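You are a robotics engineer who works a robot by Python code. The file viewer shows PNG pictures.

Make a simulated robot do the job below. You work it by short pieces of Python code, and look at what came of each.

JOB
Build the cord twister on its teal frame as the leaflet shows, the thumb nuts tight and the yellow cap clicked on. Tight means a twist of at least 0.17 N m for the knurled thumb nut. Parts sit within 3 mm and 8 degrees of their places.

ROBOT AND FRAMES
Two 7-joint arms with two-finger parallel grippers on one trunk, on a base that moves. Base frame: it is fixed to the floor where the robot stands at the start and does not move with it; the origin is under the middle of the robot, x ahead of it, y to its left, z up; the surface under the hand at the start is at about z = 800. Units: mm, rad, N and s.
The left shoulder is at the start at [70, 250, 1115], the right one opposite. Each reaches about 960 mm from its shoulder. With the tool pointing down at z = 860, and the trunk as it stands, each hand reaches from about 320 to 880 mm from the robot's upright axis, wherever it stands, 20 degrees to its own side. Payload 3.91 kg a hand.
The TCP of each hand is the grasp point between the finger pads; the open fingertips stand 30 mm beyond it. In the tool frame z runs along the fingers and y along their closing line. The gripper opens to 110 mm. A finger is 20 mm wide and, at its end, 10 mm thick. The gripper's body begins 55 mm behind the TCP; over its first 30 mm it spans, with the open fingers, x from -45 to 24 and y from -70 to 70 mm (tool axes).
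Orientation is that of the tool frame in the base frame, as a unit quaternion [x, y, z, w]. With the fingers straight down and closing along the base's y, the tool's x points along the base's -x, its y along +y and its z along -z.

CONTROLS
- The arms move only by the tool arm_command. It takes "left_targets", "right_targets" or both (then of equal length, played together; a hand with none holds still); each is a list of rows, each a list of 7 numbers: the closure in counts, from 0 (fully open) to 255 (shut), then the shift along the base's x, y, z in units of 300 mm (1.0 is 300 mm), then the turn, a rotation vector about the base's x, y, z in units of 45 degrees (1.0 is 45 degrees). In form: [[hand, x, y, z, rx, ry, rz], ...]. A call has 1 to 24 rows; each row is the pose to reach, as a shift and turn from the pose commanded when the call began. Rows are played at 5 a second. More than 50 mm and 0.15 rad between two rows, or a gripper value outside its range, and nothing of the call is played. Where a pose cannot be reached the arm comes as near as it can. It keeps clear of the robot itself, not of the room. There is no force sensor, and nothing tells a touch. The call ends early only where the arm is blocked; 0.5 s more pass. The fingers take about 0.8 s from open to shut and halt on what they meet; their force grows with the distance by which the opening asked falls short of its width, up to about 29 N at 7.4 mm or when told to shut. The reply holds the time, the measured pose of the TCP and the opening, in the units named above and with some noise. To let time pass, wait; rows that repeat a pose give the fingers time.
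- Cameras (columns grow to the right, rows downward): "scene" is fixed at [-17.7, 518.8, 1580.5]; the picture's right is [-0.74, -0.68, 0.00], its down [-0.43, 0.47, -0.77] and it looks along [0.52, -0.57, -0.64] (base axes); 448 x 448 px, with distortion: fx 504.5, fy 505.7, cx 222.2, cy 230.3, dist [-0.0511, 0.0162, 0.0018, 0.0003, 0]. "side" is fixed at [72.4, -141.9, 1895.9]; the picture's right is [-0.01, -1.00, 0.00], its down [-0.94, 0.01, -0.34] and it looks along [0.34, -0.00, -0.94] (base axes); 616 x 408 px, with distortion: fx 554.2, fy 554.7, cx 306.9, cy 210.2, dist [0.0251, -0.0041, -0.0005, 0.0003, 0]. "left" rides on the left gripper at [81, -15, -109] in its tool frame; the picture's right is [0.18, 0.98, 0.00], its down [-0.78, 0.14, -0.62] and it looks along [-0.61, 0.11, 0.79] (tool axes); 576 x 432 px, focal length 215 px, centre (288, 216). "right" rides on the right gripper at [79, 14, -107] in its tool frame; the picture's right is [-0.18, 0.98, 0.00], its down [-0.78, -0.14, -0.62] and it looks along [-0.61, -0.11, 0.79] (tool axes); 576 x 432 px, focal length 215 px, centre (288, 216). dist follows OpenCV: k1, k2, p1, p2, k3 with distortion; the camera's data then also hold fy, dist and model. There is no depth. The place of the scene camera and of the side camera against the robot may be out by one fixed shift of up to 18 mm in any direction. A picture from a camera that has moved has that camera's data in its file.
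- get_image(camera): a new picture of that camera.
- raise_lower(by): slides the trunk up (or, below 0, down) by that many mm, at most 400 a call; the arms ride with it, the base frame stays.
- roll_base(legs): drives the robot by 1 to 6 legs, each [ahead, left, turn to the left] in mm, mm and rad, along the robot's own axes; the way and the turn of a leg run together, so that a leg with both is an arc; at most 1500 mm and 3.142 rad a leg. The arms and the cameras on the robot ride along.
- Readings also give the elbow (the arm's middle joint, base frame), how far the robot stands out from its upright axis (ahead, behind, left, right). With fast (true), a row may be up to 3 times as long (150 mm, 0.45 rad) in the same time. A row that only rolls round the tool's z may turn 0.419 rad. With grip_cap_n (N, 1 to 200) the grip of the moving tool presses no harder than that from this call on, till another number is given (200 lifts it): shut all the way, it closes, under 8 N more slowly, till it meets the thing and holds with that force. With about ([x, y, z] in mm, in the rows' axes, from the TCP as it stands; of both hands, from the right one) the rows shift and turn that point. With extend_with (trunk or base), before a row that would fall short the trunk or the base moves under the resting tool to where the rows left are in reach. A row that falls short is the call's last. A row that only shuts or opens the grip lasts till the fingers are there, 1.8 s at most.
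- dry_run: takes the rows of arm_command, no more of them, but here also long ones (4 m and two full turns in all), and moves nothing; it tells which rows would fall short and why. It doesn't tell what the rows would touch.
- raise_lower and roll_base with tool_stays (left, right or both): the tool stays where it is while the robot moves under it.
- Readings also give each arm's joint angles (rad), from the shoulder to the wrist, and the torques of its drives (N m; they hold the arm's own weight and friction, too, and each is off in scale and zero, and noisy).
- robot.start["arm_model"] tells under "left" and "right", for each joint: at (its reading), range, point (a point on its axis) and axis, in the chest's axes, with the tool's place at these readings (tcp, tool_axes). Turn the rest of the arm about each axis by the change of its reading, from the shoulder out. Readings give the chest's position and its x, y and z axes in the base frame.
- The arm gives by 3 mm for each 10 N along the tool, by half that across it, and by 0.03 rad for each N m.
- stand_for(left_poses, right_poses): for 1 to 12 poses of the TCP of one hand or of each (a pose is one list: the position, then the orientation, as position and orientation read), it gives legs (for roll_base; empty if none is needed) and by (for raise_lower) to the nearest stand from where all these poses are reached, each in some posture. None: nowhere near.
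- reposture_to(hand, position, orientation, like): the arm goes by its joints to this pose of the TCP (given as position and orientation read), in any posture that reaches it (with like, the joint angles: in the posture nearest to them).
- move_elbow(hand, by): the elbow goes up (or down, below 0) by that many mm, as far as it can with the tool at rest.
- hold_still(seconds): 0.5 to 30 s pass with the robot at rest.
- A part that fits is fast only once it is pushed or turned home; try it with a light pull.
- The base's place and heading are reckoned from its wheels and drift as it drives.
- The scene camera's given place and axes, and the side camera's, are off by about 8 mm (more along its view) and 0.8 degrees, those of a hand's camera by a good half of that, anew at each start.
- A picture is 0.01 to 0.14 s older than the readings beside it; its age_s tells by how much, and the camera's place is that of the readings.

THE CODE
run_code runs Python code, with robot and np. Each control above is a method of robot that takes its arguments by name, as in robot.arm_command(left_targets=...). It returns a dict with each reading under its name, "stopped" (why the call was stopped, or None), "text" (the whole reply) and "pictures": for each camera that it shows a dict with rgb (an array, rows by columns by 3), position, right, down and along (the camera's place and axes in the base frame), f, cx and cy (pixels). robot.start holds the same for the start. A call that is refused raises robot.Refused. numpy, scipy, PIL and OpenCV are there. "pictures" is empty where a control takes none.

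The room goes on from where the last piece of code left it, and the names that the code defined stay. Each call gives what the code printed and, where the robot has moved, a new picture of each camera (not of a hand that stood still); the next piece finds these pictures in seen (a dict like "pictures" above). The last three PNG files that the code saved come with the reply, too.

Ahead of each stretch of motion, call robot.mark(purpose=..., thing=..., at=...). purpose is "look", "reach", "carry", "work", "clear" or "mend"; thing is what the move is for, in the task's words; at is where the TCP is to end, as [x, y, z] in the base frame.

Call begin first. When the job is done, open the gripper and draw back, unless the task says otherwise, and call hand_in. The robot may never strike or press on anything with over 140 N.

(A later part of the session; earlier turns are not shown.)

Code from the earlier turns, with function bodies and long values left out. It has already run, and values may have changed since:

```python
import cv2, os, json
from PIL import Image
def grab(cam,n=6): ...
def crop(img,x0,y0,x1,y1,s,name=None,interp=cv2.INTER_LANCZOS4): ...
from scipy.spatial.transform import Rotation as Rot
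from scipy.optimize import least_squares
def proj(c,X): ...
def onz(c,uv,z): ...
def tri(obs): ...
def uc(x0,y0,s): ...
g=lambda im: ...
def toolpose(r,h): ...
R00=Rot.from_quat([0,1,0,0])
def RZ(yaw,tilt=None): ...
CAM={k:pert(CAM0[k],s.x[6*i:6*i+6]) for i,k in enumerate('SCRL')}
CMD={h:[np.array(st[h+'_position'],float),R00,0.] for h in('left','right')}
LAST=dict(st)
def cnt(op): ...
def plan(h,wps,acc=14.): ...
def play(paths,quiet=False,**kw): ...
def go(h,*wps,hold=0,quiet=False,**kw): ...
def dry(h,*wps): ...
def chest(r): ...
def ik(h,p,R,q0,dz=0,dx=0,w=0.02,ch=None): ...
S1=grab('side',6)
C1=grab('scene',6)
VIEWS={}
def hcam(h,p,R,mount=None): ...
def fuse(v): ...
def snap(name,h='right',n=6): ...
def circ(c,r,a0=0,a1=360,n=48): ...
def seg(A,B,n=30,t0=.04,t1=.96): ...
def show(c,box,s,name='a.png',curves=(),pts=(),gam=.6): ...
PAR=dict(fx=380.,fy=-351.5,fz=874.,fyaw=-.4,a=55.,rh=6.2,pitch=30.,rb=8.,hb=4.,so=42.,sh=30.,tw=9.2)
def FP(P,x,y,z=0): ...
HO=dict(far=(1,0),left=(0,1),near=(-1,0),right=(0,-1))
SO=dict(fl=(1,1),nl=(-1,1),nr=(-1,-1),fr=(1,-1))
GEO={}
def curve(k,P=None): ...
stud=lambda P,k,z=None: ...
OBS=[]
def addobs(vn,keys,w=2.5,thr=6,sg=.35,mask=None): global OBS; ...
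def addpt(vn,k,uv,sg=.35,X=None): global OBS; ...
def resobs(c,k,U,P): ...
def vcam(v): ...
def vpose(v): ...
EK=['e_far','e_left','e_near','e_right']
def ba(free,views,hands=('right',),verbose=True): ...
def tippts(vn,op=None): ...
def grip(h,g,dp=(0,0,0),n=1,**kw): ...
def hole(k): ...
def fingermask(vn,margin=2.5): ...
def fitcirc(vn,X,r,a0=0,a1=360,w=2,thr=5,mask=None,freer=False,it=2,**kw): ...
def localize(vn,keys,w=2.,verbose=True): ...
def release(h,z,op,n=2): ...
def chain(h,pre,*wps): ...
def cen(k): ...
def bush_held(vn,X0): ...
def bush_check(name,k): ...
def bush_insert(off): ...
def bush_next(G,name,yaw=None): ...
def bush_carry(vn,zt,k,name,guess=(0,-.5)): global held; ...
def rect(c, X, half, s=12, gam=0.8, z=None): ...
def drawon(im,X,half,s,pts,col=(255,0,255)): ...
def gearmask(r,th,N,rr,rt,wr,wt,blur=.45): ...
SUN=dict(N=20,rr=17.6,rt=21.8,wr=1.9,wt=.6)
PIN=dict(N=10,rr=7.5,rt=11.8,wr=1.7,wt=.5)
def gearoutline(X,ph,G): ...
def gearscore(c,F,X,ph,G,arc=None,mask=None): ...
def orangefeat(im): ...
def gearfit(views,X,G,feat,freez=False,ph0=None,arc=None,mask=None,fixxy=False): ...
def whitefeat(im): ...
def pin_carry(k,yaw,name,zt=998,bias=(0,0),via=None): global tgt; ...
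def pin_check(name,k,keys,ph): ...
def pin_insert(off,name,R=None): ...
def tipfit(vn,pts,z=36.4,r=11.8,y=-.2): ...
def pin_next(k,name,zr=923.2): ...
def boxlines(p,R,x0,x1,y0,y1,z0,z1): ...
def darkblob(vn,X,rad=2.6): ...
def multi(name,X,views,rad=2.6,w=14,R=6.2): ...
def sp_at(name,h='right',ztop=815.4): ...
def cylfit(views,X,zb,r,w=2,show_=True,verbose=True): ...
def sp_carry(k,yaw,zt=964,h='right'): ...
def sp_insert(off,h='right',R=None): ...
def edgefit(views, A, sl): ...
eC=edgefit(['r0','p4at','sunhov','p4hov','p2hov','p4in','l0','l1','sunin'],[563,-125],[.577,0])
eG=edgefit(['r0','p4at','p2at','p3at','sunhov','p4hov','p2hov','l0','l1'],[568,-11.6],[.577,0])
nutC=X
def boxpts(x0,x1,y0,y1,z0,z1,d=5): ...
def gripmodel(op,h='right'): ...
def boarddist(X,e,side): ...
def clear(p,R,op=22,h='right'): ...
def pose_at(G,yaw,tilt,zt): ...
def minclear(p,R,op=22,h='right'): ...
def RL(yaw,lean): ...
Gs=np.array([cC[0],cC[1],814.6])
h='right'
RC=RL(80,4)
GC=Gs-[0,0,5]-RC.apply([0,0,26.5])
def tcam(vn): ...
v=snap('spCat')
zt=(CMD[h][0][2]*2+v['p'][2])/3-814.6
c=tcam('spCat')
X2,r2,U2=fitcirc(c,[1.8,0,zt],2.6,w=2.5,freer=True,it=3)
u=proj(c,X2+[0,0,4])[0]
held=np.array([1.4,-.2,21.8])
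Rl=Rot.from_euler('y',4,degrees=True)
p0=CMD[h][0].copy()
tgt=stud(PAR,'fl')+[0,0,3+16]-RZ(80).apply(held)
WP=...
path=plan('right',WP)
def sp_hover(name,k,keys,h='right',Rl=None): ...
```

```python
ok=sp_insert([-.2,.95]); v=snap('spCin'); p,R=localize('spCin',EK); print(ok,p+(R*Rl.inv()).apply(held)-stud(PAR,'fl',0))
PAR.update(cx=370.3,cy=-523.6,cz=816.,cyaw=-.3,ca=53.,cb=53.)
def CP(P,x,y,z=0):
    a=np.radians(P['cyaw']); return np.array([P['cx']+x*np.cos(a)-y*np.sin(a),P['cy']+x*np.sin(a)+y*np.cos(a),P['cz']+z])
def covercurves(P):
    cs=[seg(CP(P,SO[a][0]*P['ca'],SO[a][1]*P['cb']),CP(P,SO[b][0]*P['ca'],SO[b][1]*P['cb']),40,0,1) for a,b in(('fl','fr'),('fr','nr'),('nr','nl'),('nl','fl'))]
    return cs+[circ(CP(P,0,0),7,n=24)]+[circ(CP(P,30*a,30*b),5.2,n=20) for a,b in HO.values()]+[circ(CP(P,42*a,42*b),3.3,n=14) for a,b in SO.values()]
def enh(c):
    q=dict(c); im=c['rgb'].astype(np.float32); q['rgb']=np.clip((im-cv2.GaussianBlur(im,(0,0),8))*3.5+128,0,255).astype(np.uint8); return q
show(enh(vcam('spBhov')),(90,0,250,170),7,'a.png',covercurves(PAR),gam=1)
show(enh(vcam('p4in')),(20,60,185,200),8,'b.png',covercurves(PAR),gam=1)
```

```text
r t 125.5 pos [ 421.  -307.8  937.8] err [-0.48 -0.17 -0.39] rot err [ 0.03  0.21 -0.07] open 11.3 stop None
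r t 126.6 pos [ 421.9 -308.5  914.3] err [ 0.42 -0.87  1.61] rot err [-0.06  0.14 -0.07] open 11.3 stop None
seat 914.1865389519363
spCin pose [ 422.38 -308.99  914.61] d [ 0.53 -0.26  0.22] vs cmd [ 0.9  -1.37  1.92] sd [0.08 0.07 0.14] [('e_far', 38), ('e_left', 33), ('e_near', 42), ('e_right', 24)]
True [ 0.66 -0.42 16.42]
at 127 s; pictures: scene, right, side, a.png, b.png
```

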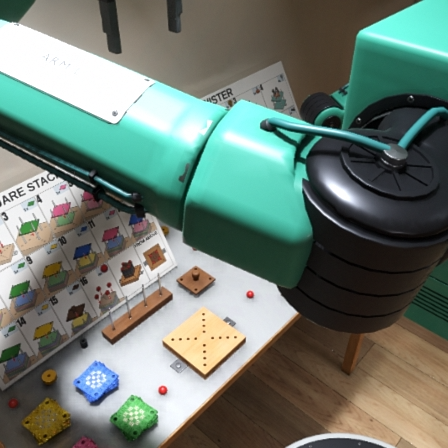

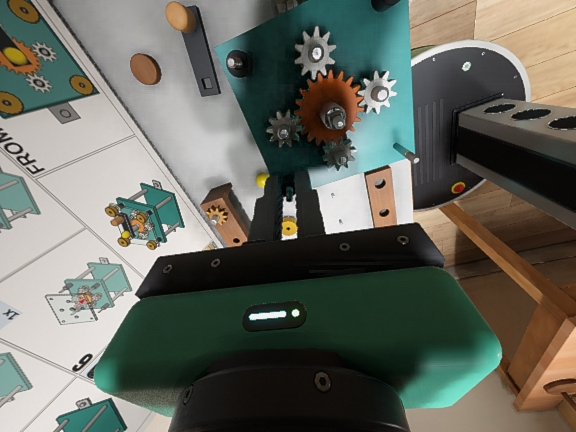

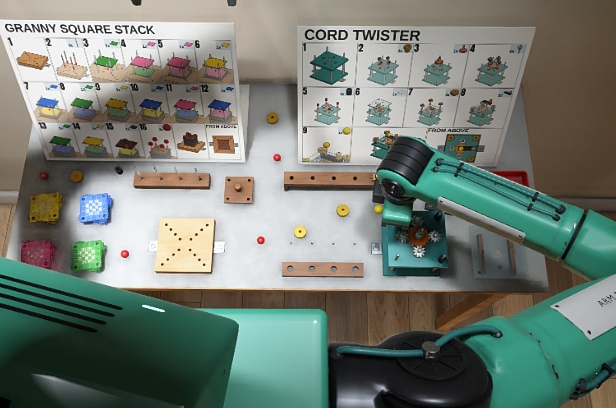

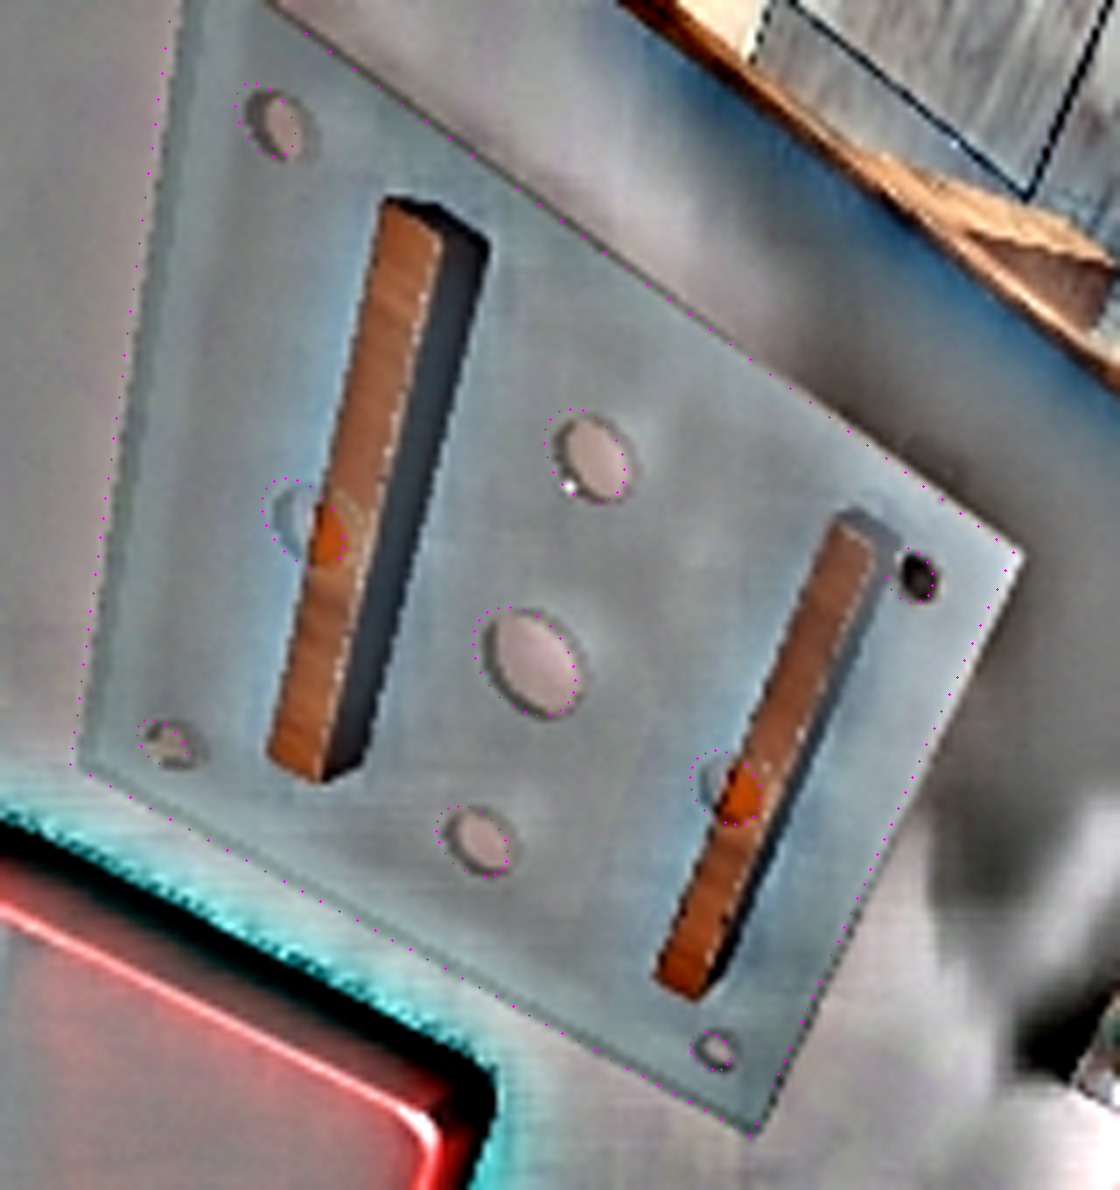

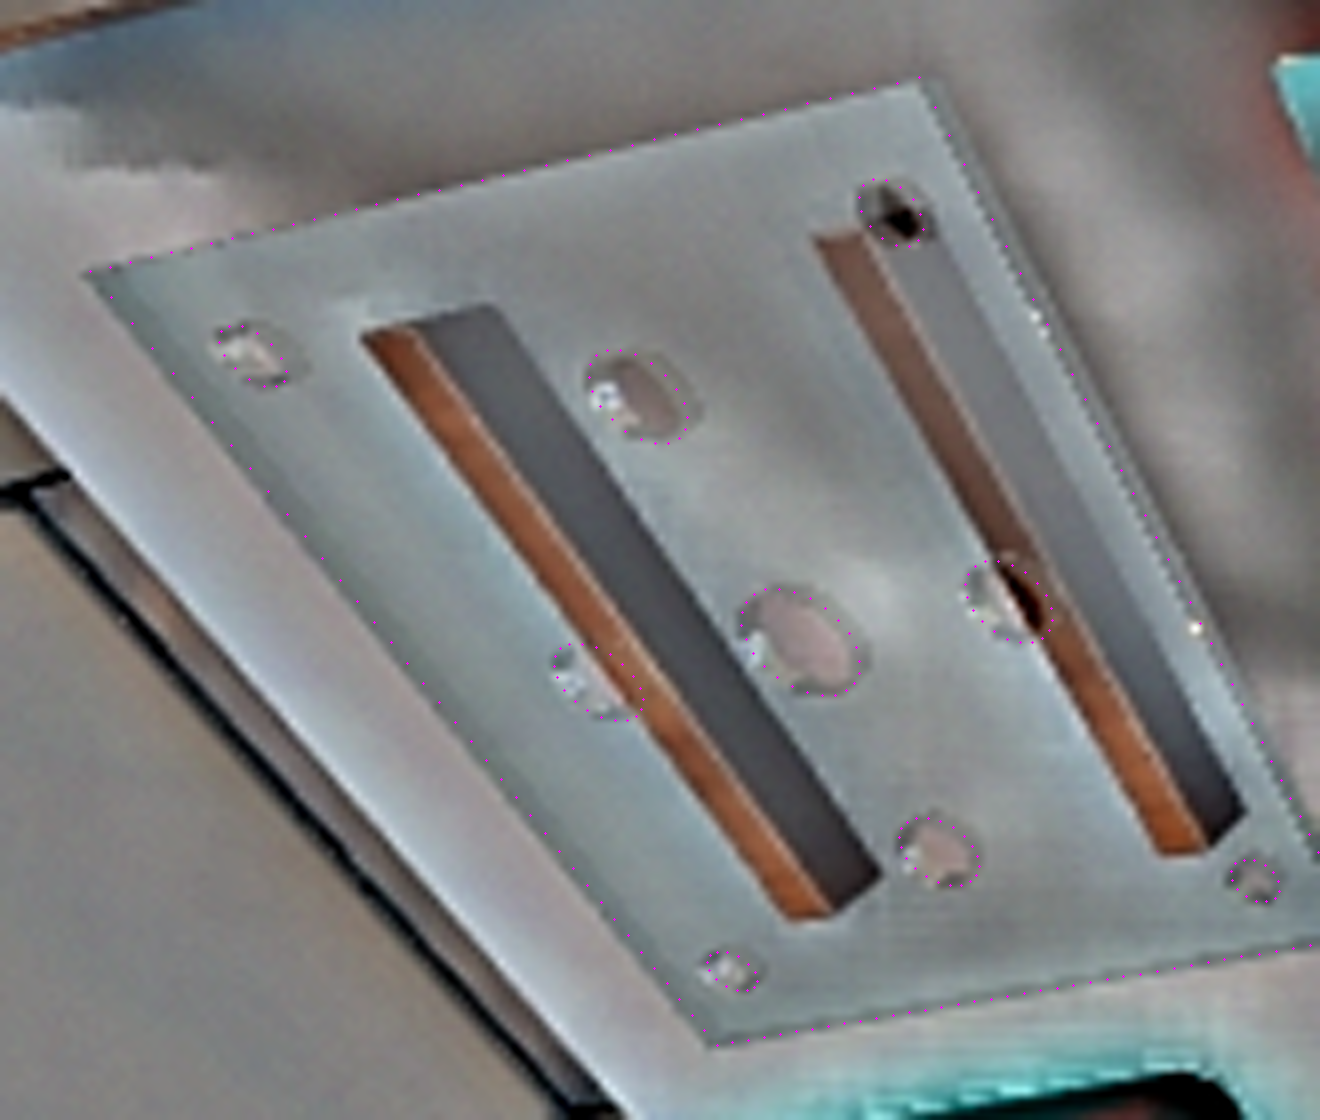

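```python
def fixpt(k,X):
    X=np.array(X,float); GEO[k]=('p',lambda P,X=X:X)
lc=uc(20,0,4)
KP={'kp1':[517.9,-112.6,846.8],'kp2':[517.6,-155.6,846.8],'kp3':[517.4,-198.5,846.8],'kp4':[517.2,-241.5,846.8],'kspC':[628.2,-85.8,814.6],'knutC':[670.6,-67.8,812.8],'knutA':[457.4,-218,812.8],'ksun':[518.7,-427.7,814.4],'kspA':[499.2,-339.1,814.6]}
for k,X in KP.items(): fixpt(k,X)
def refine_gear(vn,X,G=PIN,feat=whitefeat):
    c=vcam(vn); Xn,ph,s_=gearfit([vn],X,G,feat,ph0=17.6 if G is PIN else 0); return proj(c,Xn)[0],s_
for vn in('l0','l1'):
    for k in('kp1','kp2','kp3','kp4'):
        u,s_=refine_gear(vn,np.array(KP[k])+[.5,0,-2]); print(vn,k,u,round(s_,2)); addpt(vn,k,u,.3)
    for k in('kspC','knutC'):
        u=darkblob(vn,np.array(KP[k])+[.5,0,-1]); addpt(vn,k,u,.5)
u,s_=refine_gear('l1',np.array(KP['ksun'])+[.5,0,-3],SUN,orangefeat); print(u,s_); addpt('l1','ksun',u,.4)
u=darkblob('l1',np.array(KP['knutA'])+[.5,0,-2]); print(u)
ba([],['l0','l1'],hands=('left',))
a=show(vcam('l0'),(400,95,520,150),8,None); b=show(vcam('l1'),(345,70,465,125),8,None); c=crop(g(S1['rgb']),25,150,145,205,8); d=crop(g(C1['rgb']),0,335,120,390,8)
Image.fromarray(np.vstack([np.hstack([a,b]),np.hstack([c,d])])).save('a.png')
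```

```text
l0 kp1 [193.16  53.21] 0.91
l0 kp2 [158.43  45.49] 0.9
l0 kp3 [122.38  37.52] 0.87
l0 kp4 [84.88 29.21] 0.87
l1 kp1 [229.47  51.53] 0.86
l1 kp2 [208.84  46.86] 0.84
l1 kp3 [187.86  42.06] 0.84
l1 kp4 [166.24  37.14] 0.84
[80.4  18.54] 0.6504502983154815
[180.96   3.99]

left [ 77.42  -7.71 -99.64] [-0.34  0.19  0.03] sd [0.3  0.28 0.28 0.11 0.14 0.15]
l0 [ 0.15  0.07  0.17 -0.01 -0.    0.  ] med|e| 0.17
l1 [ 0.02  0.24  0.02  0.02  0.   -0.01] med|e| 0.1
at 127 s; pictures: a.png
```

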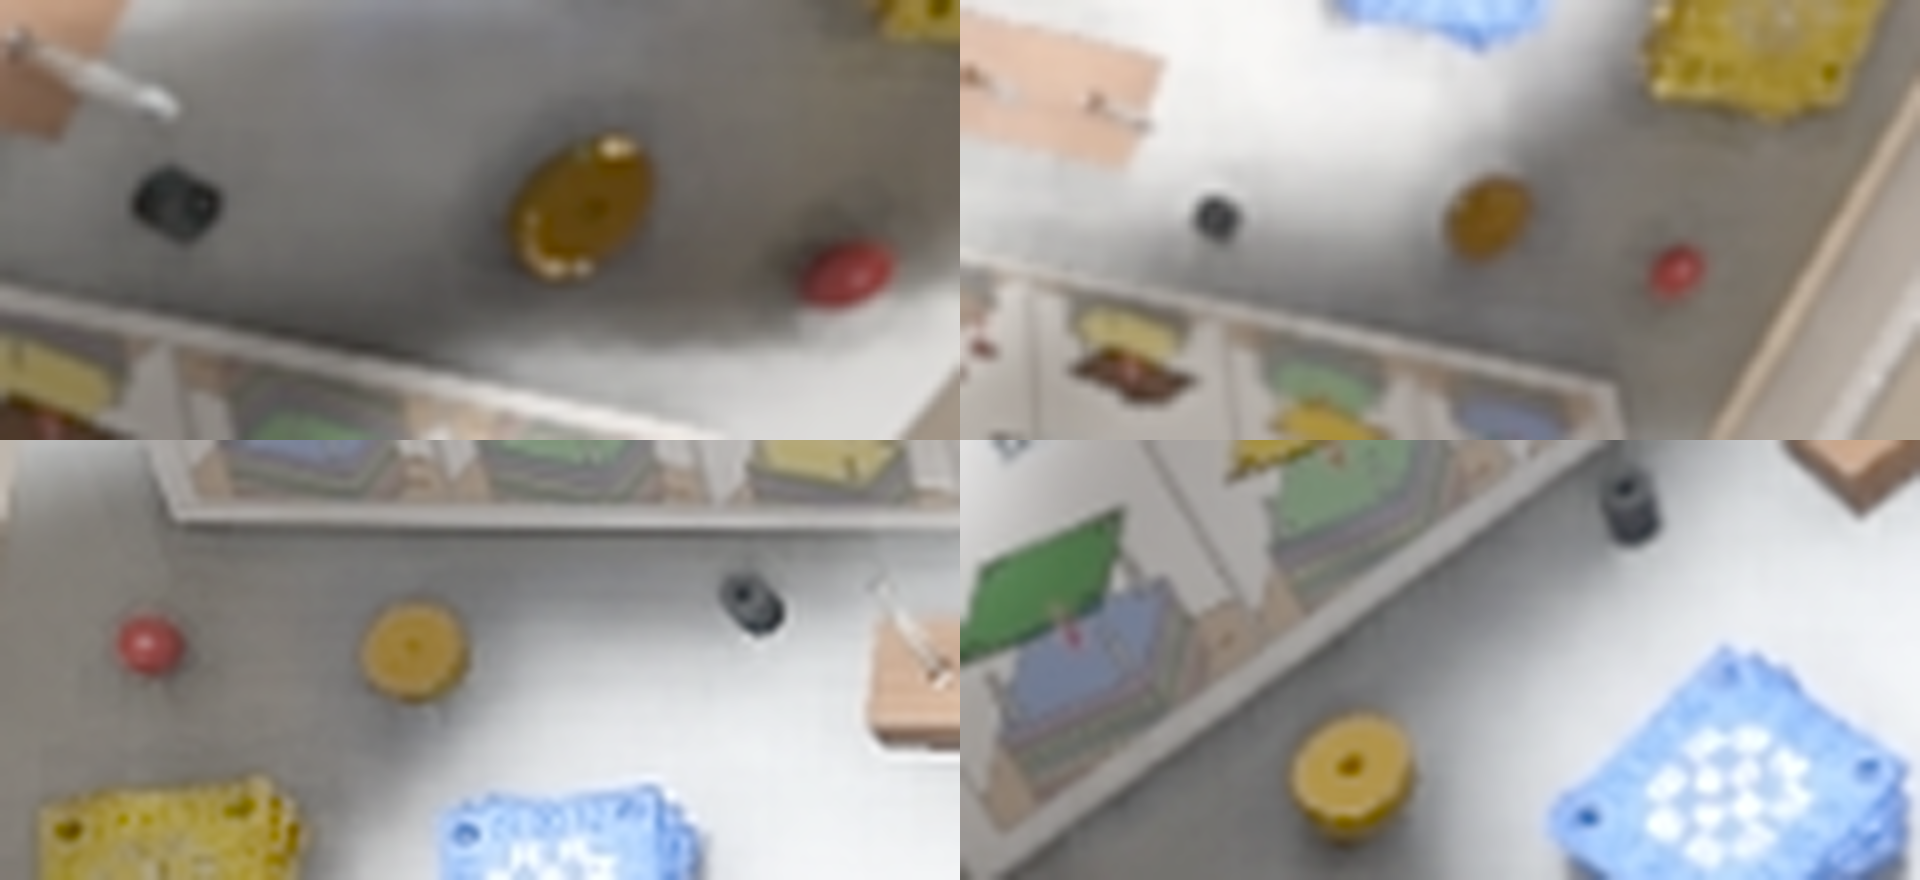

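```python
qa=uc(400,95,8); qb=lambda X,Y:uc(345,70,8)(X-960,Y); qc=lambda X,Y:uc(25,150,8)(X,Y-440); qd=lambda X,Y:uc(0,335,8)(X-960,Y-440)
spD=np.mean([onz(vcam('l0'),qa(177,205),806.8),onz(vcam('l1'),qb(1217,218),806.8)],0); print(onz(vcam('l0'),qa(177,205),806.8),onz(vcam('l1'),qb(1217,218),806.8),onz(CAM['S'],qc(753,604),804.5),onz(CAM['C'],qd(1631,510),804.5))
print(onz(vcam('l0'),qa(592,210),812.8),onz(vcam('l1'),qb(1493,221),812.8),onz(CAM['S'],qc(413,647),810.5),onz(CAM['C'],qd(1351,765),810.5))
nutD=onz(vcam('l0'),qa(592,210),812.8)
print('rod top',tri([(vcam('l0'),qa(170,103)),(CAM['S'],qc(875,582)),(vcam('l1'),qb(1148,125))]),'rod base',tri([(vcam('l0'),qa(18,45)),(CAM['S'],qc(940,672))]))
print('rack corner',onz(CAM['S'],qc(876,622),818),onz(CAM['S'],qc(868,722),818),'blue',onz(CAM['S'],qc(440,800),820),onz(CAM['S'],qc(660,790),820),'yellow',onz(CAM['S'],qc(265,778),820),'red',onz(CAM['S'],qc(150,645),804))
ch=chest(LAST); ql=np.array(LAST['left_joint angles']); print(ql)
for n,p,R in(('spD',[spD[0],spD[1],837],RZ(0)),('spD-45',[spD[0],spD[1],837],RZ(-45)),('nl',[337.6,-309.4,950],RZ(-45)),('nl0',[337.6,-309.4,915],RZ(0)),('fl',[421.6,-310,950],RZ(-45))):
    q,e,el=ik('left',p,R,np.array([.9,.5,-1.2,1.6,-1.0,1.5,-1.2]),ch=ch); print(n,q,round(e,1),el.round())
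dry('left',dict(p=[540,250,1000],r=50),dict(p=[spD[0],spD[1],837]))
dry('left',dict(p=[540,250,1000],r=50),dict(p=[spD[0],spD[1],837],r=0),dict(p=[500,200,975],r=30),dict(p=[337.6,-309.4,966],R=RZ(-45),r=10),dict(p=[337.6,-309.4,915]))
```

```text
[545.44 250.07 806.8 ] [545.88 250.65 806.8 ] [547.8  251.73 804.5 ] [548.54 251.12 804.5 ]
[529.97 333.6  812.8 ] [530.63 335.22 812.8 ] [532.61 336.19 810.5 ] [533.98 336.16 810.5 ]
rod top (array([521.42, 194.51, 878.49]), [array([-0.4,  0.2]), array([ 0.2, -0.1]), array([ 0.4, -0.2])]) rod base (array([522.43, 195.7 , 818.6 ]), [array([0.2, 0.2]), array([0.2, 0.1])])
rack corner [536.91 214.29 818.  ] [508.94 213.34 818.  ] blue [486.29 319.   820.  ] [489.22 263.53 820.  ] yellow [492.14 364.23 820.  ] red [535.66 407.61 804.  ]
[ 1.74  0.3  -1.34  1.56 -1.41  1.85 -1.84]
spD [ 1.01  0.75 -1.62  1.57 -2.01  1.16 -2.22] 0.0 [ 329.  508. 1183.]
spD-45 [ 1.08  0.75 -1.71  1.57 -1.97  1.11 -2.98] 0.0 [ 339.  506. 1197.]
nl [ 0.91 -0.4  -1.57  1.28 -2.23  1.61 -2.27] 10.3 [ 356.   75. 1126.]
nl0 [ 0.84 -0.4  -1.57  1.22 -2.31  1.57 -1.53] 9.8 [ 338.   75. 1104.]
fl [ 1.04 -0.4  -1.57  1.1  -2.1   1.49 -2.41] 12.3 [ 381.   75. 1163.]
16 rows; every row is in reach
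34 rows; left hand would fall short: row 21, 22, 23, 24 (row 21: the arm would meet the other arm; short by 10.0 mm and 0.017 rad; no clear posture reaches the last pose from here; it does with the base 0.0 mm ahead and -100.0 to the left; it does with the tool turned by [-0.262, 0.0, 0.0] rad about the base axes; with extend_with the robot looks for a place from which the rows are in reach)
at 127 s; pictures: scene, side
```

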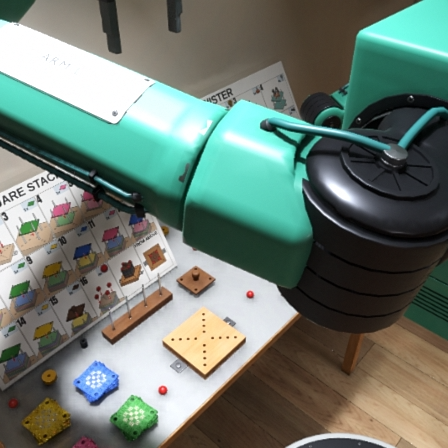

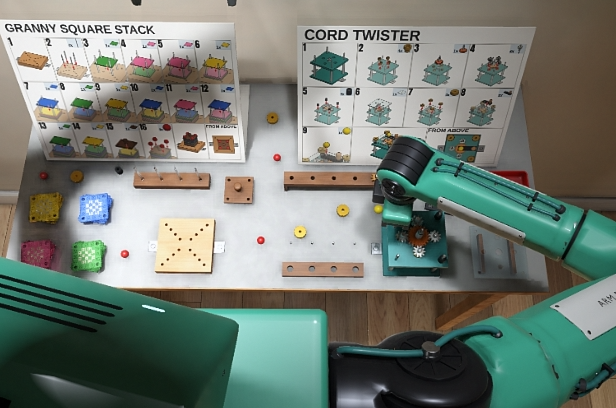

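```python
qr=np.array(LAST['right_joint angles'])
for dy in(-60,-90):
    ch2=(ch[0]+[0,dy,0],ch[1]); print('dy',dy)
    for n,p,R in(('spD',[545.6,250.3,837],RZ(0)),('nutD',[530,334,832],RZ(0)),('nl',[337.6,-309.4,975],RZ(0)),('nl0',[337.6,-309.4,912],RZ(0)),('fl',[421.6,-310,950],RZ(0))):
        q,e,el=ik('left',p,R,np.array([.9,.2,-1.4,1.6,-1.9,1.4,-1.7]),ch=ch2); print('  L',n,q,round(e,1),el.round())
    for n,p,R in(('nutC',[664,-68,835],RZ(72,[0,-14,0])),('cov',[370,-524,842],RZ(0)),('nr',[337,-393,970],RZ(0)),('c',[379,-352,985],RZ(0)),('crank',[462,-440,850],RZ(0)),('nutB',[411,-130,832],RZ(0))):
        q,e,el=ik('right',p,R,np.array([.4,.8,-1.,1.9,.9,-1.5,.5]),ch=ch2); print('  R',n,q,round(e,1),el.round())
print(LAST['stands out'])
for n,p,R in(('spD',[545.6,250.3,837],RZ(0)),('spD',[545.6,250.3,837],RZ(20))):
    print({k:(round(float(boarddist(np.array(p)+R.apply(V),eG,-1).min()),1),round(float(np.min(np.linalg.norm((np.array(p)+R.apply(V))[:,None]-seg([522,195,818],[522,195,880],20,0,1)[None],axis=2))),1)) for k,V in gripmodel(22,'left').items()})
```

```text
dy -60
  L spD [ 0.91  0.85 -1.47  1.56 -2.02  1.18 -2.36] 0.0 [ 292.  476. 1175.]
  L nutD [ 0.87  0.98 -1.44  1.54 -1.97  1.11 -2.52] 0.0 [ 254.  511. 1194.]
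  L nl [ 1.01 -0.29 -1.6   1.49 -2.12  1.65 -1.38] 0.0 [ 390.   57. 1145.]
  L nl0 [ 0.93 -0.28 -1.66  1.39 -2.2   1.56 -1.43] 0.0 [ 372.   59. 1117.]
  L fl [ 1.04 -0.28 -1.58  1.27 -2.1   1.56 -1.59] 0.0 [ 398.   59. 1155.]
  R nutC [ 0.89  0.13 -1.29  1.07  0.69 -1.25 -0.3 ] 0.0 [ 383. -343. 1098.]
  R cov [ 0.21  1.31 -0.92  1.89  1.03 -1.03  0.63] 0.0 [ 107. -693. 1232.]
  R nr [ 0.31  1.27 -0.84  2.35  1.   -1.43  0.99] 0.0 [ 123. -689. 1225.]
  R c [ 0.4   1.06 -0.79  2.29  1.   -1.64  0.99] 0.0 [ 163. -653. 1160.]
  R crank [ 0.36  1.   -0.84  1.79  0.94 -1.34  0.63] 0.0 [ 164. -638. 1136.]
  R nutB [ 0.4   0.4  -1.06  1.82  0.54 -1.67  1.07] 0.0 [ 225. -450. 1004.]
dy -90
  L spD [ 0.9   0.89 -1.45  1.55 -2.    1.16 -2.42] 0.0 [ 281.  458. 1182.]
  L nutD [ 0.86  1.02 -1.42  1.51 -1.94  1.09 -2.59] 0.0 [ 244.  489. 1199.]
  L nl [ 1.01 -0.21 -1.6   1.59 -2.12  1.67 -1.36] 0.0 [ 397.   55. 1139.]
  L nl0 [ 0.92 -0.2  -1.66  1.5  -2.2   1.58 -1.42] 0.0 [ 379.   59. 1111.]
  L fl [ 1.04 -0.2  -1.57  1.37 -2.1   1.57 -1.57] 0.0 [ 405.   60. 1150.]
  R nutC [ 0.9   0.06 -1.3   1.01  0.68 -1.24 -0.29] 0.0 [ 386. -346. 1100.]
  R cov [ 0.2   1.26 -0.91  1.93  0.97 -1.09  0.69] 0.0 [ 110. -716. 1213.]
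  R nr [ 0.3   1.16 -0.82  2.37  0.95 -1.53  1.04] 0.0 [ 134. -702. 1186.]
  R c [ 0.41  0.96 -0.81  2.3   0.96 -1.72  1.04] 0.0 [ 179. -661. 1132.]
  R crank [ 0.37  0.95 -0.85  1.81  0.9  -1.38  0.68] 0.0 [ 172. -656. 1121.]
  R nutB [ 0.41  0.33 -1.08  1.78  0.52 -1.68  1.09] 0.0 [ 233. -454.  998.]
[618.0, 290.0, 424.0, 669.0]
{'body': (41.2, 12.2), 'nose': (24.5, 58.9), 'fing': (10.4, 30.5), 'flange': (54.2, 62.3), 'cam': (145.8, 83.7), 'bracket': (119.5, 88.8), 'wrist': (68.3, 97.0)}
{'body': (25.2, 20.9), 'nose': (19.7, 69.7), 'fing': (4.3, 34.9), 'flange': (54.2, 62.3), 'cam': (134.5, 69.9), 'bracket': (116.1, 79.5), 'wrist': (67.6, 97.1)}
at 127 s; pictures: none, as the robot has not moved
```

```python
h='right'; p0=CMD[h][0].copy()
robot.mark(purpose='clear',thing='black spacer',at=[372,-452,972])
play({h:release(h,914.6,24,1)},quiet=True)
go(h,dict(p=[p0[0],p0[1],940],v=25,r=3),dict(p=[p0[0],p0[1],978],r=15),dict(p=[372,-452,972],R=RZ(0),g=0))
snap('preroll'); b0=np.array(LAST['robot x, y, heading']); pre={k:np.array(LAST[k]) for k in('left_position','right_position','chest position')}
robot.mark(purpose='reach',thing='black spacer at the far left',at=[545.6,250.3,837])
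r=robot.roll_base(legs=[[0,-70,0]]); LAST.update(r); print(b0,pre); print(r['text'])
```

```text
r t 130.5 pos [ 372.1 -451.4  972.7] err [0.1 0.6 0.7] rot err [ 0.11  0.23 -0.11] open 108.0 stop None
[-0.5 -0.4  0. ] {'left_position': array([ 569.2,   12.8, 1327.4]), 'right_position': array([ 372.1, -451.4,  972.7]), 'chest position': array([   4.1,   -2.1, 1345.5])}
time: 132.2
left_position: [569.9, -58.8, 1327.0]
left_orientation: [0.0, 1.0, 0.001, -0.001]
left_opening: 109.8
left_joint angles: [1.735, 0.305, -1.337, 1.564, -1.41, 1.852, -1.841]
left_joint torques: [26.47, -0.13, 9.06, -0.79, 0.14, -0.26, -0.06]
left_elbow: [450.0, 282.0, 1415.3]
right_position: [370.7, -524.2, 972.2]
right_orientation: [0.0, 1.0, 0.001, -0.002]
right_opening: 108.0
right_joint angles: [0.613, 1.525, -1.147, 2.15, 1.225, -1.155, 0.691]
right_joint torques: [11.16, 13.33, 4.9, 1.14, -0.06, -0.22, 0.35]
right_elbow: [96.9, -719.2, 1321.3]
trunk travel left (down, up): [-781.0, 159.0]
robot x, y, heading: [-2.3, -72.5, 0.005]
stands out: [618.0, 290.0, 423.0, 725.0]
chest position: [4.4, -75.0, 1345.1]
chest axes: [[1.0, -0.0003, -0.0032], [0.0003, 1.0, 0.0025], [0.0032, -0.0025, 1.0]]
at 132 s; pictures: scene, right, left, side
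```

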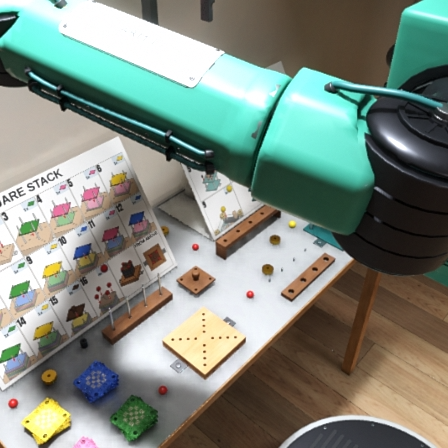

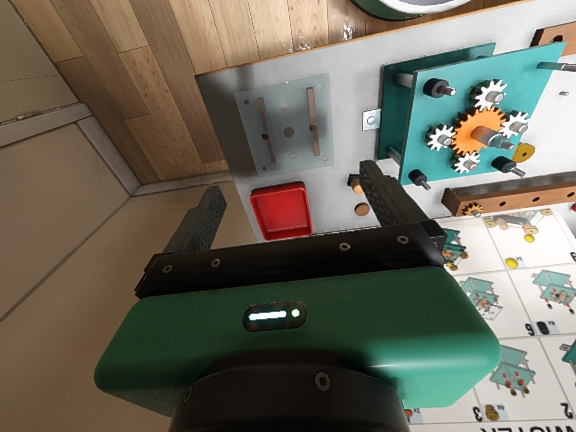

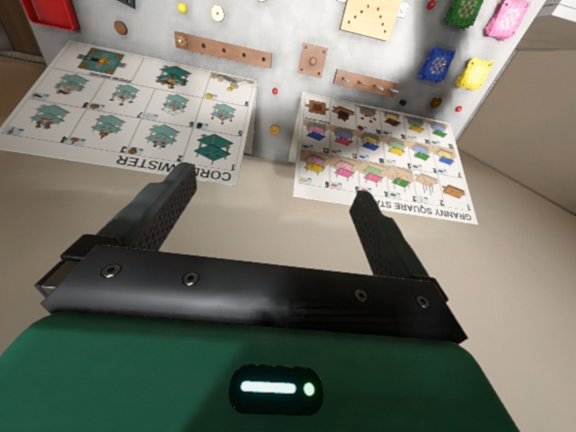

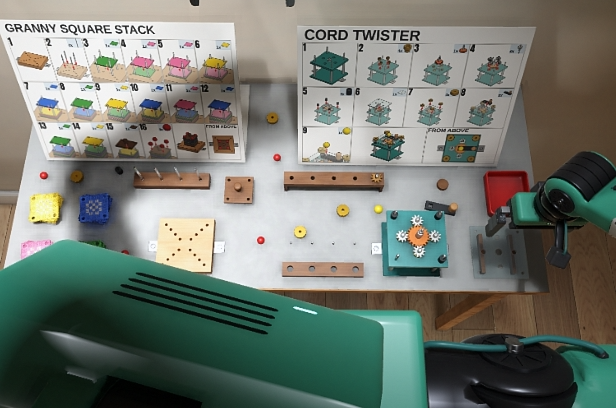

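```python
CMD['right']=[np.array(LAST['right_position']),RZ(0),0.]; CMD['left']=[np.array(LAST['left_position']),RZ(0),0.]
vr=snap('r2','right'); vl=snap('l2','left'); localize('preroll',EK)
for v in(vr,vl): print(v['p'],np.degrees((v['R']*R00.inv()).as_rotvec()))
print(np.degrees((vpose('preroll')[1]*R00.inv()).as_rotvec()),np.degrees((VIEWS['l1']['R']*R00.inv()).as_rotvec()))
show(vcam('r2'),(370,20,576,220),6,'a.png',[curve(k) for k in EK]+[circ(stud(PAR,k,30),2.5,n=12) for k in SO],gam=.7)
show(vcam('l2'),(110,0,480,140),4,'b.png',[[KP['kspA'],KP['knutA'],KP['knutC'],[545.6,250.3,814.6],nutD,[462.7,-290.6,805.3]]],gam=.9)
Image.fromarray(np.vstack([np.hstack([crop(g(VIEWS[k]['rgb']),195,175,235,215,10),crop(g(VIEWS[k]['rgb']),350,150,390,190,10)]) for k in('w0','r2')])).save('c.png')
```

```text
preroll pose [ 372.39 -452.11  972.01] d [ 0.54 -0.11 -0.53] vs cmd [ 0.39 -0.11  0.01] sd [0.15 0.17 0.28] [('e_far', 15), ('e_left', 47), ('e_near', 46), ('e_right', 47)]
[ 371.34 -523.95  972.38] [ 0.1   0.16 -0.06]
[ 569.89  -59.01 1326.26] [ 0.09  0.07 -0.06]
[ 0.1   0.13 -0.17] [ 0.05  0.13 -0.  ]
at 132 s; pictures: a.png, b.png, c.png
```

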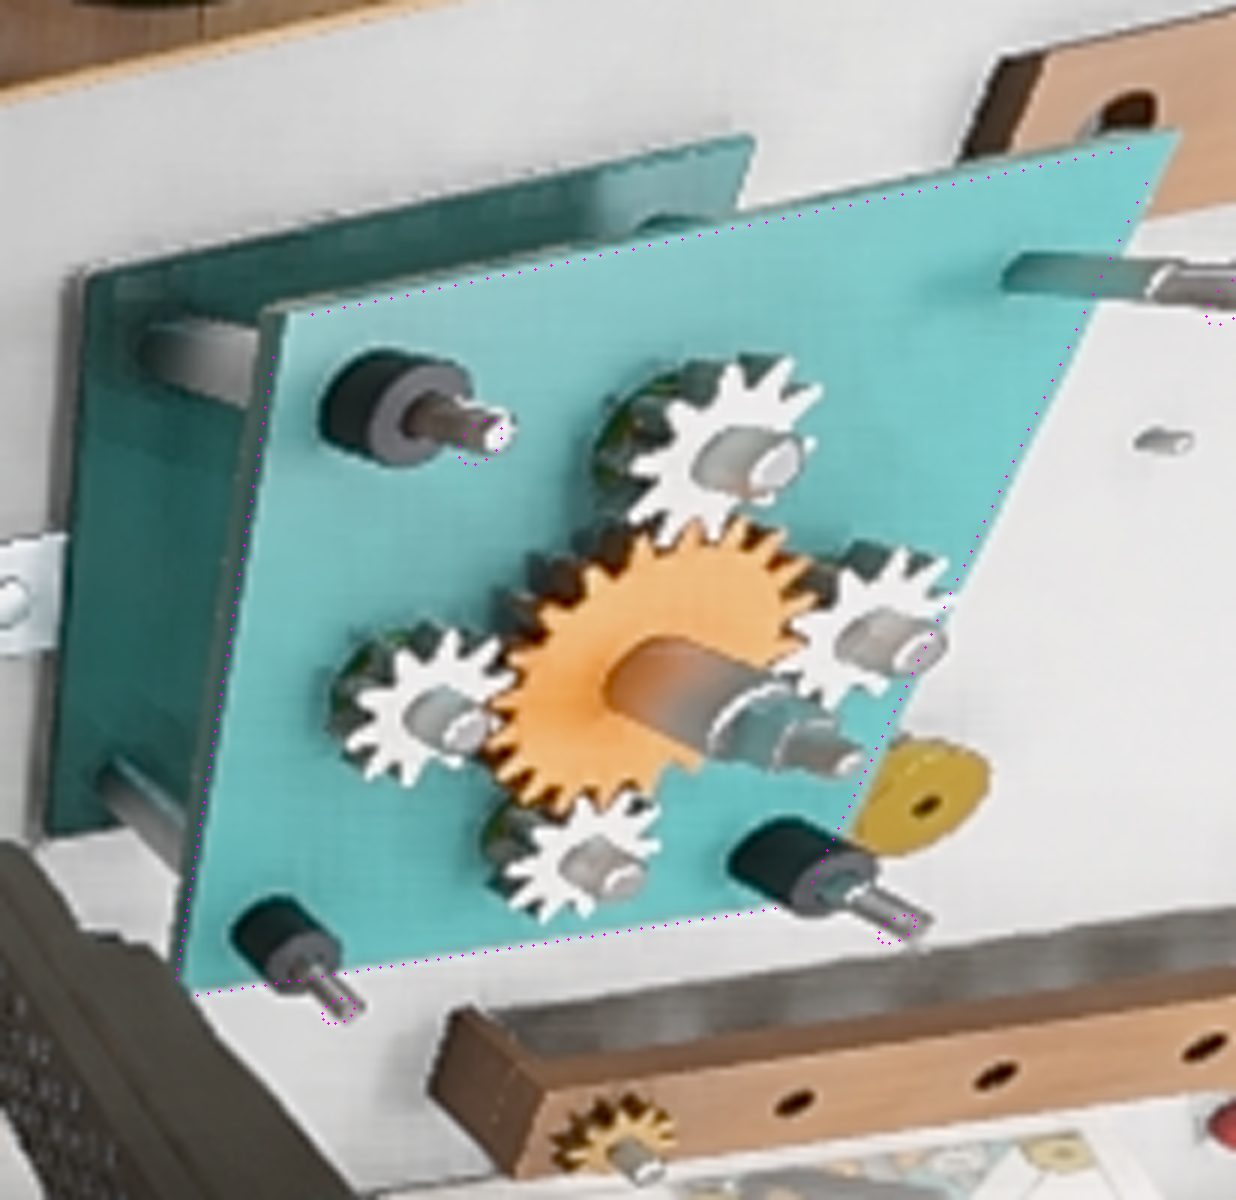

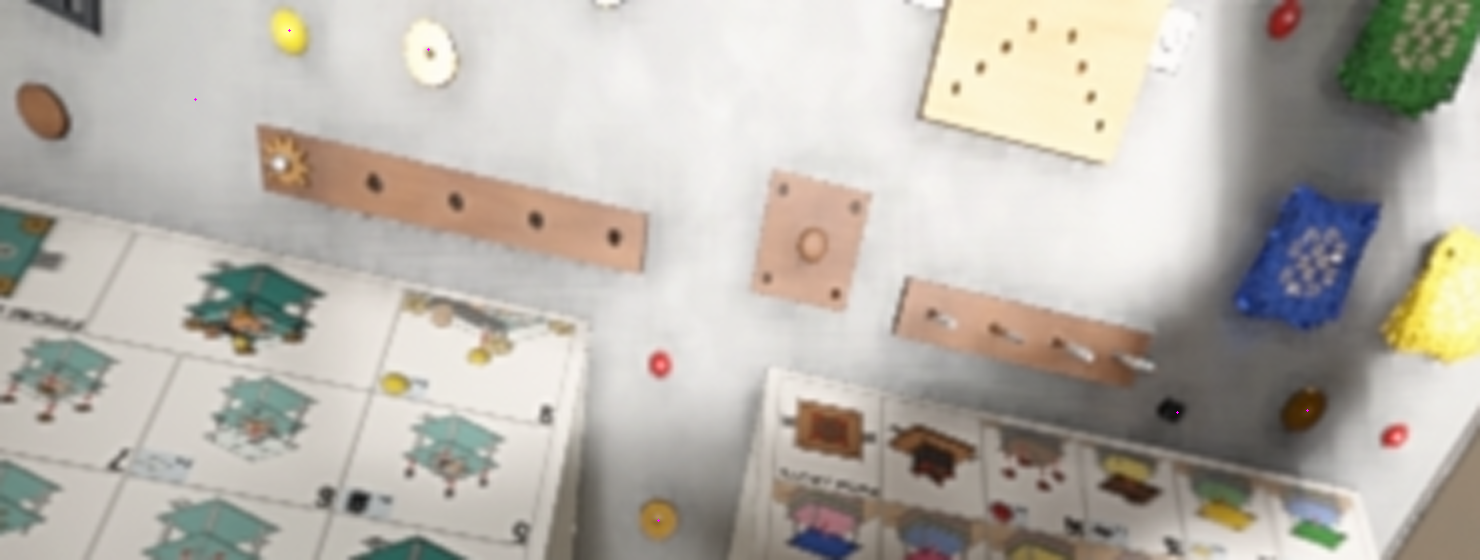

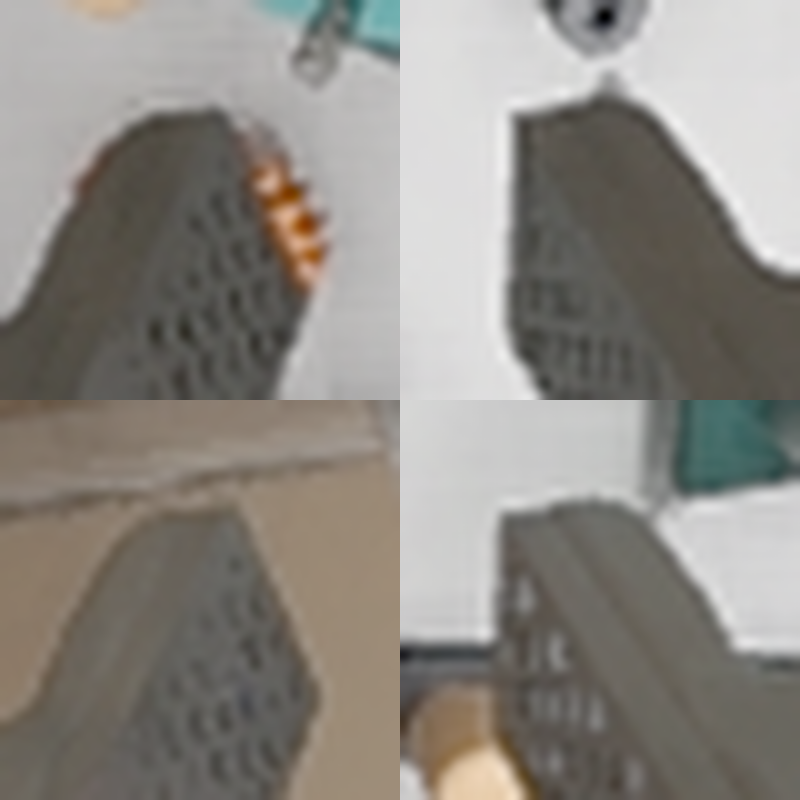

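```python
addobs('r2',EK,w=2.5,mask=fingermask('r2'))
ql=uc(110,0,4)
fixpt('kcap',[462.7,-290.6,805.3]); fixpt('kspDm',[545.6,250.3,806.8]); fixpt('knutD',nutD)
addpt('l2','kcap',ql(289,32),.4); addpt('l2','knutA',ql(430,53),.4); addpt('l2','knutC',ql(658,520),.4); addpt('l2','kspDm',ql(1171,410),.4); addpt('l2','knutD',ql(1305,410),.5)
addpt('r2','knutA',uc(370,20,6)(927,804),.4)
B0=np.array([0,-72,0.])
def fT(x):
    Rw=Rot.from_rotvec([0,0,x[2]/1000]); r=[[x[2]/4]]
    for i,vn in enumerate(('r2','l2')):
        v=VIEWS[vn]; d=x[3+6*i:9+6*i]; c=hcam(v['h'],B0+Rw.apply(v['p']-B0)+[x[0],x[1],0]+d[:3],Rot.from_rotvec(d[3:]/100)*Rw*v['R']); r+=[d[:3]/.55,d[3:]/.08]
        for o in OBS:
            if o[0]==vn: e=resobs(c,o[1],o[2],PAR); r.append(np.sign(e)*np.sqrt(np.log1p((e/.6)**2))*.6/o[3])
    return np.concatenate(r)
s=least_squares(fT,np.zeros(15)); print(s.x,np.sqrt(np.diag(np.linalg.inv(s.jac.T@s.jac)))[:3])
WR=Rot.from_rotvec([0,0,s.x[2]/1000]); Wt=B0-WR.apply(B0)+[s.x[0],s.x[1],0]
_toolpose=toolpose
def toolpose(r,h):
    p,R=_toolpose(r,h); return (WR.apply(p)+Wt,WR*R) if r['time']>131 else (p,R)
def snap(name,h='right',n=6):
    c=grab(h,n); p,R=toolpose(LAST,h); raw={k:v for k,v in c.items() if k!='rgb'}
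    raw['position']=WR.apply(raw['position'])+Wt
    for k in('right','down','along'): raw[k]=WR.apply(raw[k])
    v=VIEWS[name]=dict(h=h,rgb=c['rgb'],p=p,R=R,cmd=(CMD[h][0].copy(),CMD[h][1]),op=LAST[h+'_opening'],raw=raw,q=np.array(LAST[h+'_joint angles'])); fuse(v); return v
def torows(h,path):
    p0,R0_,_=CMD[h]; Wi=WR.inv()
    return [[float(np.clip(g_,0,255))]+(Wi.apply(p-p0)/300).tolist()+(Wi.apply((R*R0_.inv()).as_rotvec())/(np.pi/4)).tolist() for p,R,g_ in path]
snap('r2','right'); snap('l2','left'); p,R=localize('r2',EK)
CMD['right'][0]=p-[.3,0,0]; CMD['right'][1]=WR*Rot.from_euler('z',.1,degrees=True)*RZ(0); CMD['left'][0]=VIEWS['l2']['p'].copy(); CMD['left'][1]=WR*RZ(0)
for a,b,k in(('fl','fr','far'),('fr','nr','right'),('nr','nl','near'),('nl','fl','left')):
    GEO['c_'+k]=('l',lambda P,a=a,b=b:(CP(P,SO[a][0]*P['ca'],SO[a][1]*P['cb']),CP(P,SO[b][0]*P['ca'],SO[b][1]*P['cb'])))
show(enh(vcam('r2')),(225,60,345,185),9,'a.png',covercurves(PAR),gam=1)
for k,X in(('sun',FP(PAR,0,0,13.7)),): print(k,gearfit(['r2','spChov','spCin','spAin'],X,SUN,orangefeat,freez=True,ph0=0)[0]-FP(PAR,0,0,0))
for k in HO: 
    X,ph,s_=gearfit(['r2','spAhov','spAin','preroll'],hole(k)+[0,0,14],PIN,whitefeat,freez=True); print(k,X-hole(k),round(ph,1),round(s_,2))
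```

```text
[ 0.41 -0.67  0.31  0.41 -0.14 -0.47 -0.03 -0.02 -0.03 -0.41  0.14  0.21  0.02  0.05 -0.02] [0.52 0.7  1.14]
r2 pose [ 372.27 -524.64  971.91] d [ 0.38 -0.14 -0.47] vs cmd [ 1.57 -0.44 -0.29] sd [0.17 0.19 0.28] [('knutA', 1), ('e_far', 41), ('e_left', 43), ('e_near', 27), ('e_right', 43)]
sun [ 0.3  -0.31 14.21]
far [ 0.79  1.15 13.12] 18.1 0.33
left [ 0.    0.42 13.54] 34.2 0.4
near [ 0.91  0.66 13.13] 13.4 0.61
right [ 0.63 -0.26 13.03] 32.9 0.72
at 132 s; pictures: a.png
```

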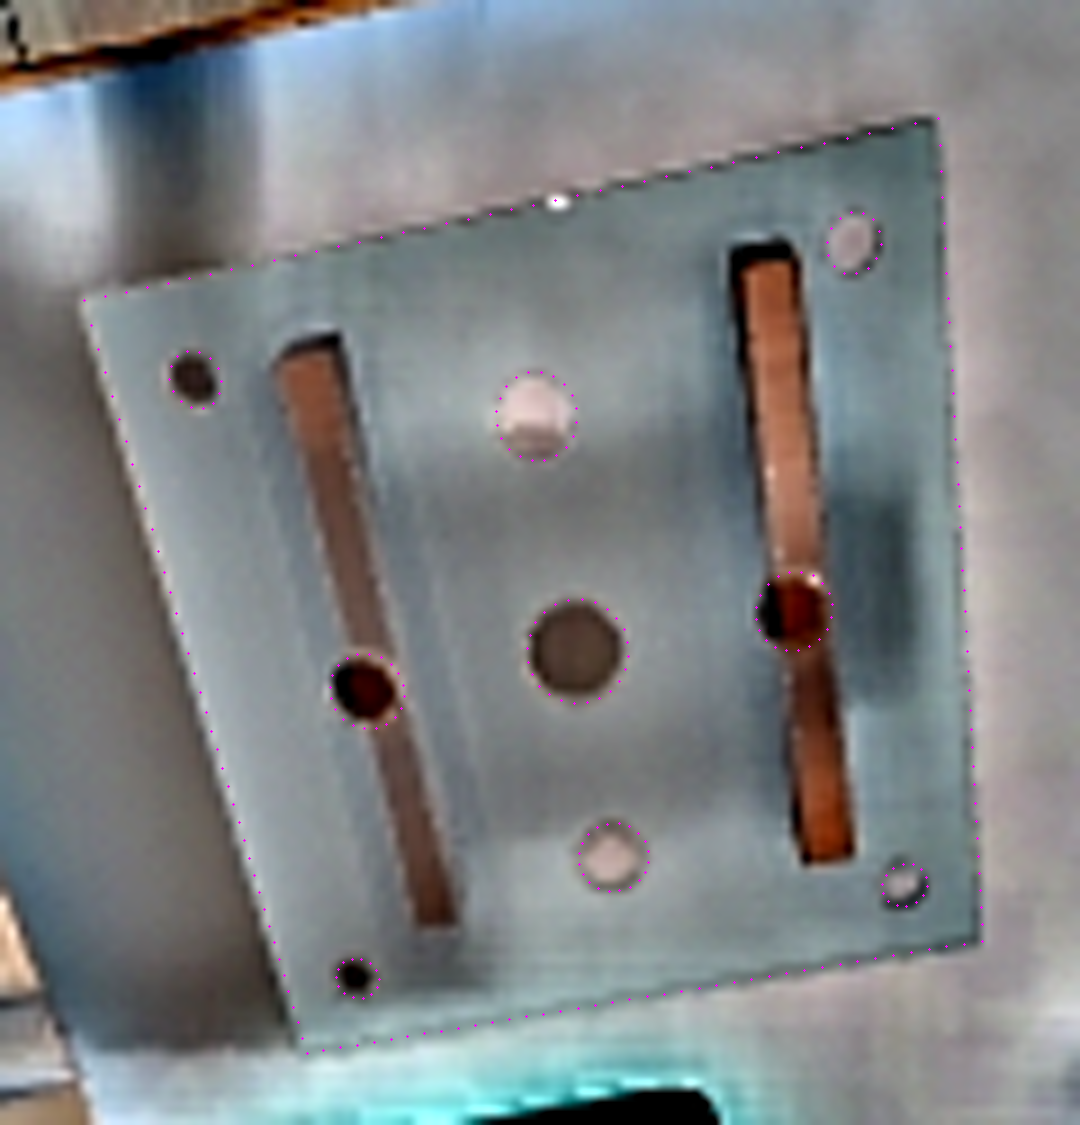

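```python
h='left'
robot.mark(purpose='reach',thing='black spacer at the far left',at=[545.6,250.3,837])
WP=[dict(p=[545.6,250.3,985],R=RZ(0),g=cnt(30),v=46,r=70),dict(p=[545.6,250.3,872],g=cnt(22),v=30)]
go(h,*WP); snap('spDpre','left'); c=vcam('spDpre')
X=np.array([545.6,250.3,814.6]); u=proj(c,X)[0]
show(c,(u[0]-45,u[1]-35,u[0]+45,u[1]+50),12,'a.png',[circ(X,6),circ(X-[0,0,16],6),tippts('spDpre')],gam=.5)
print(LAST['left_joint angles'],LAST['left_elbow'])
```

```text
l t 136.7 pos [544.11 251.9  873.2 ] err [-1.49  1.6   1.2 ] rot err [0.23 0.11 0.25] open 22.1 stop None
[1.19, 0.908, -1.784, 1.649, -1.876, 1.093, -2.295] [311.7, 481.5, 1241.3]
at 137 s; pictures: scene, left, side, a.png
```

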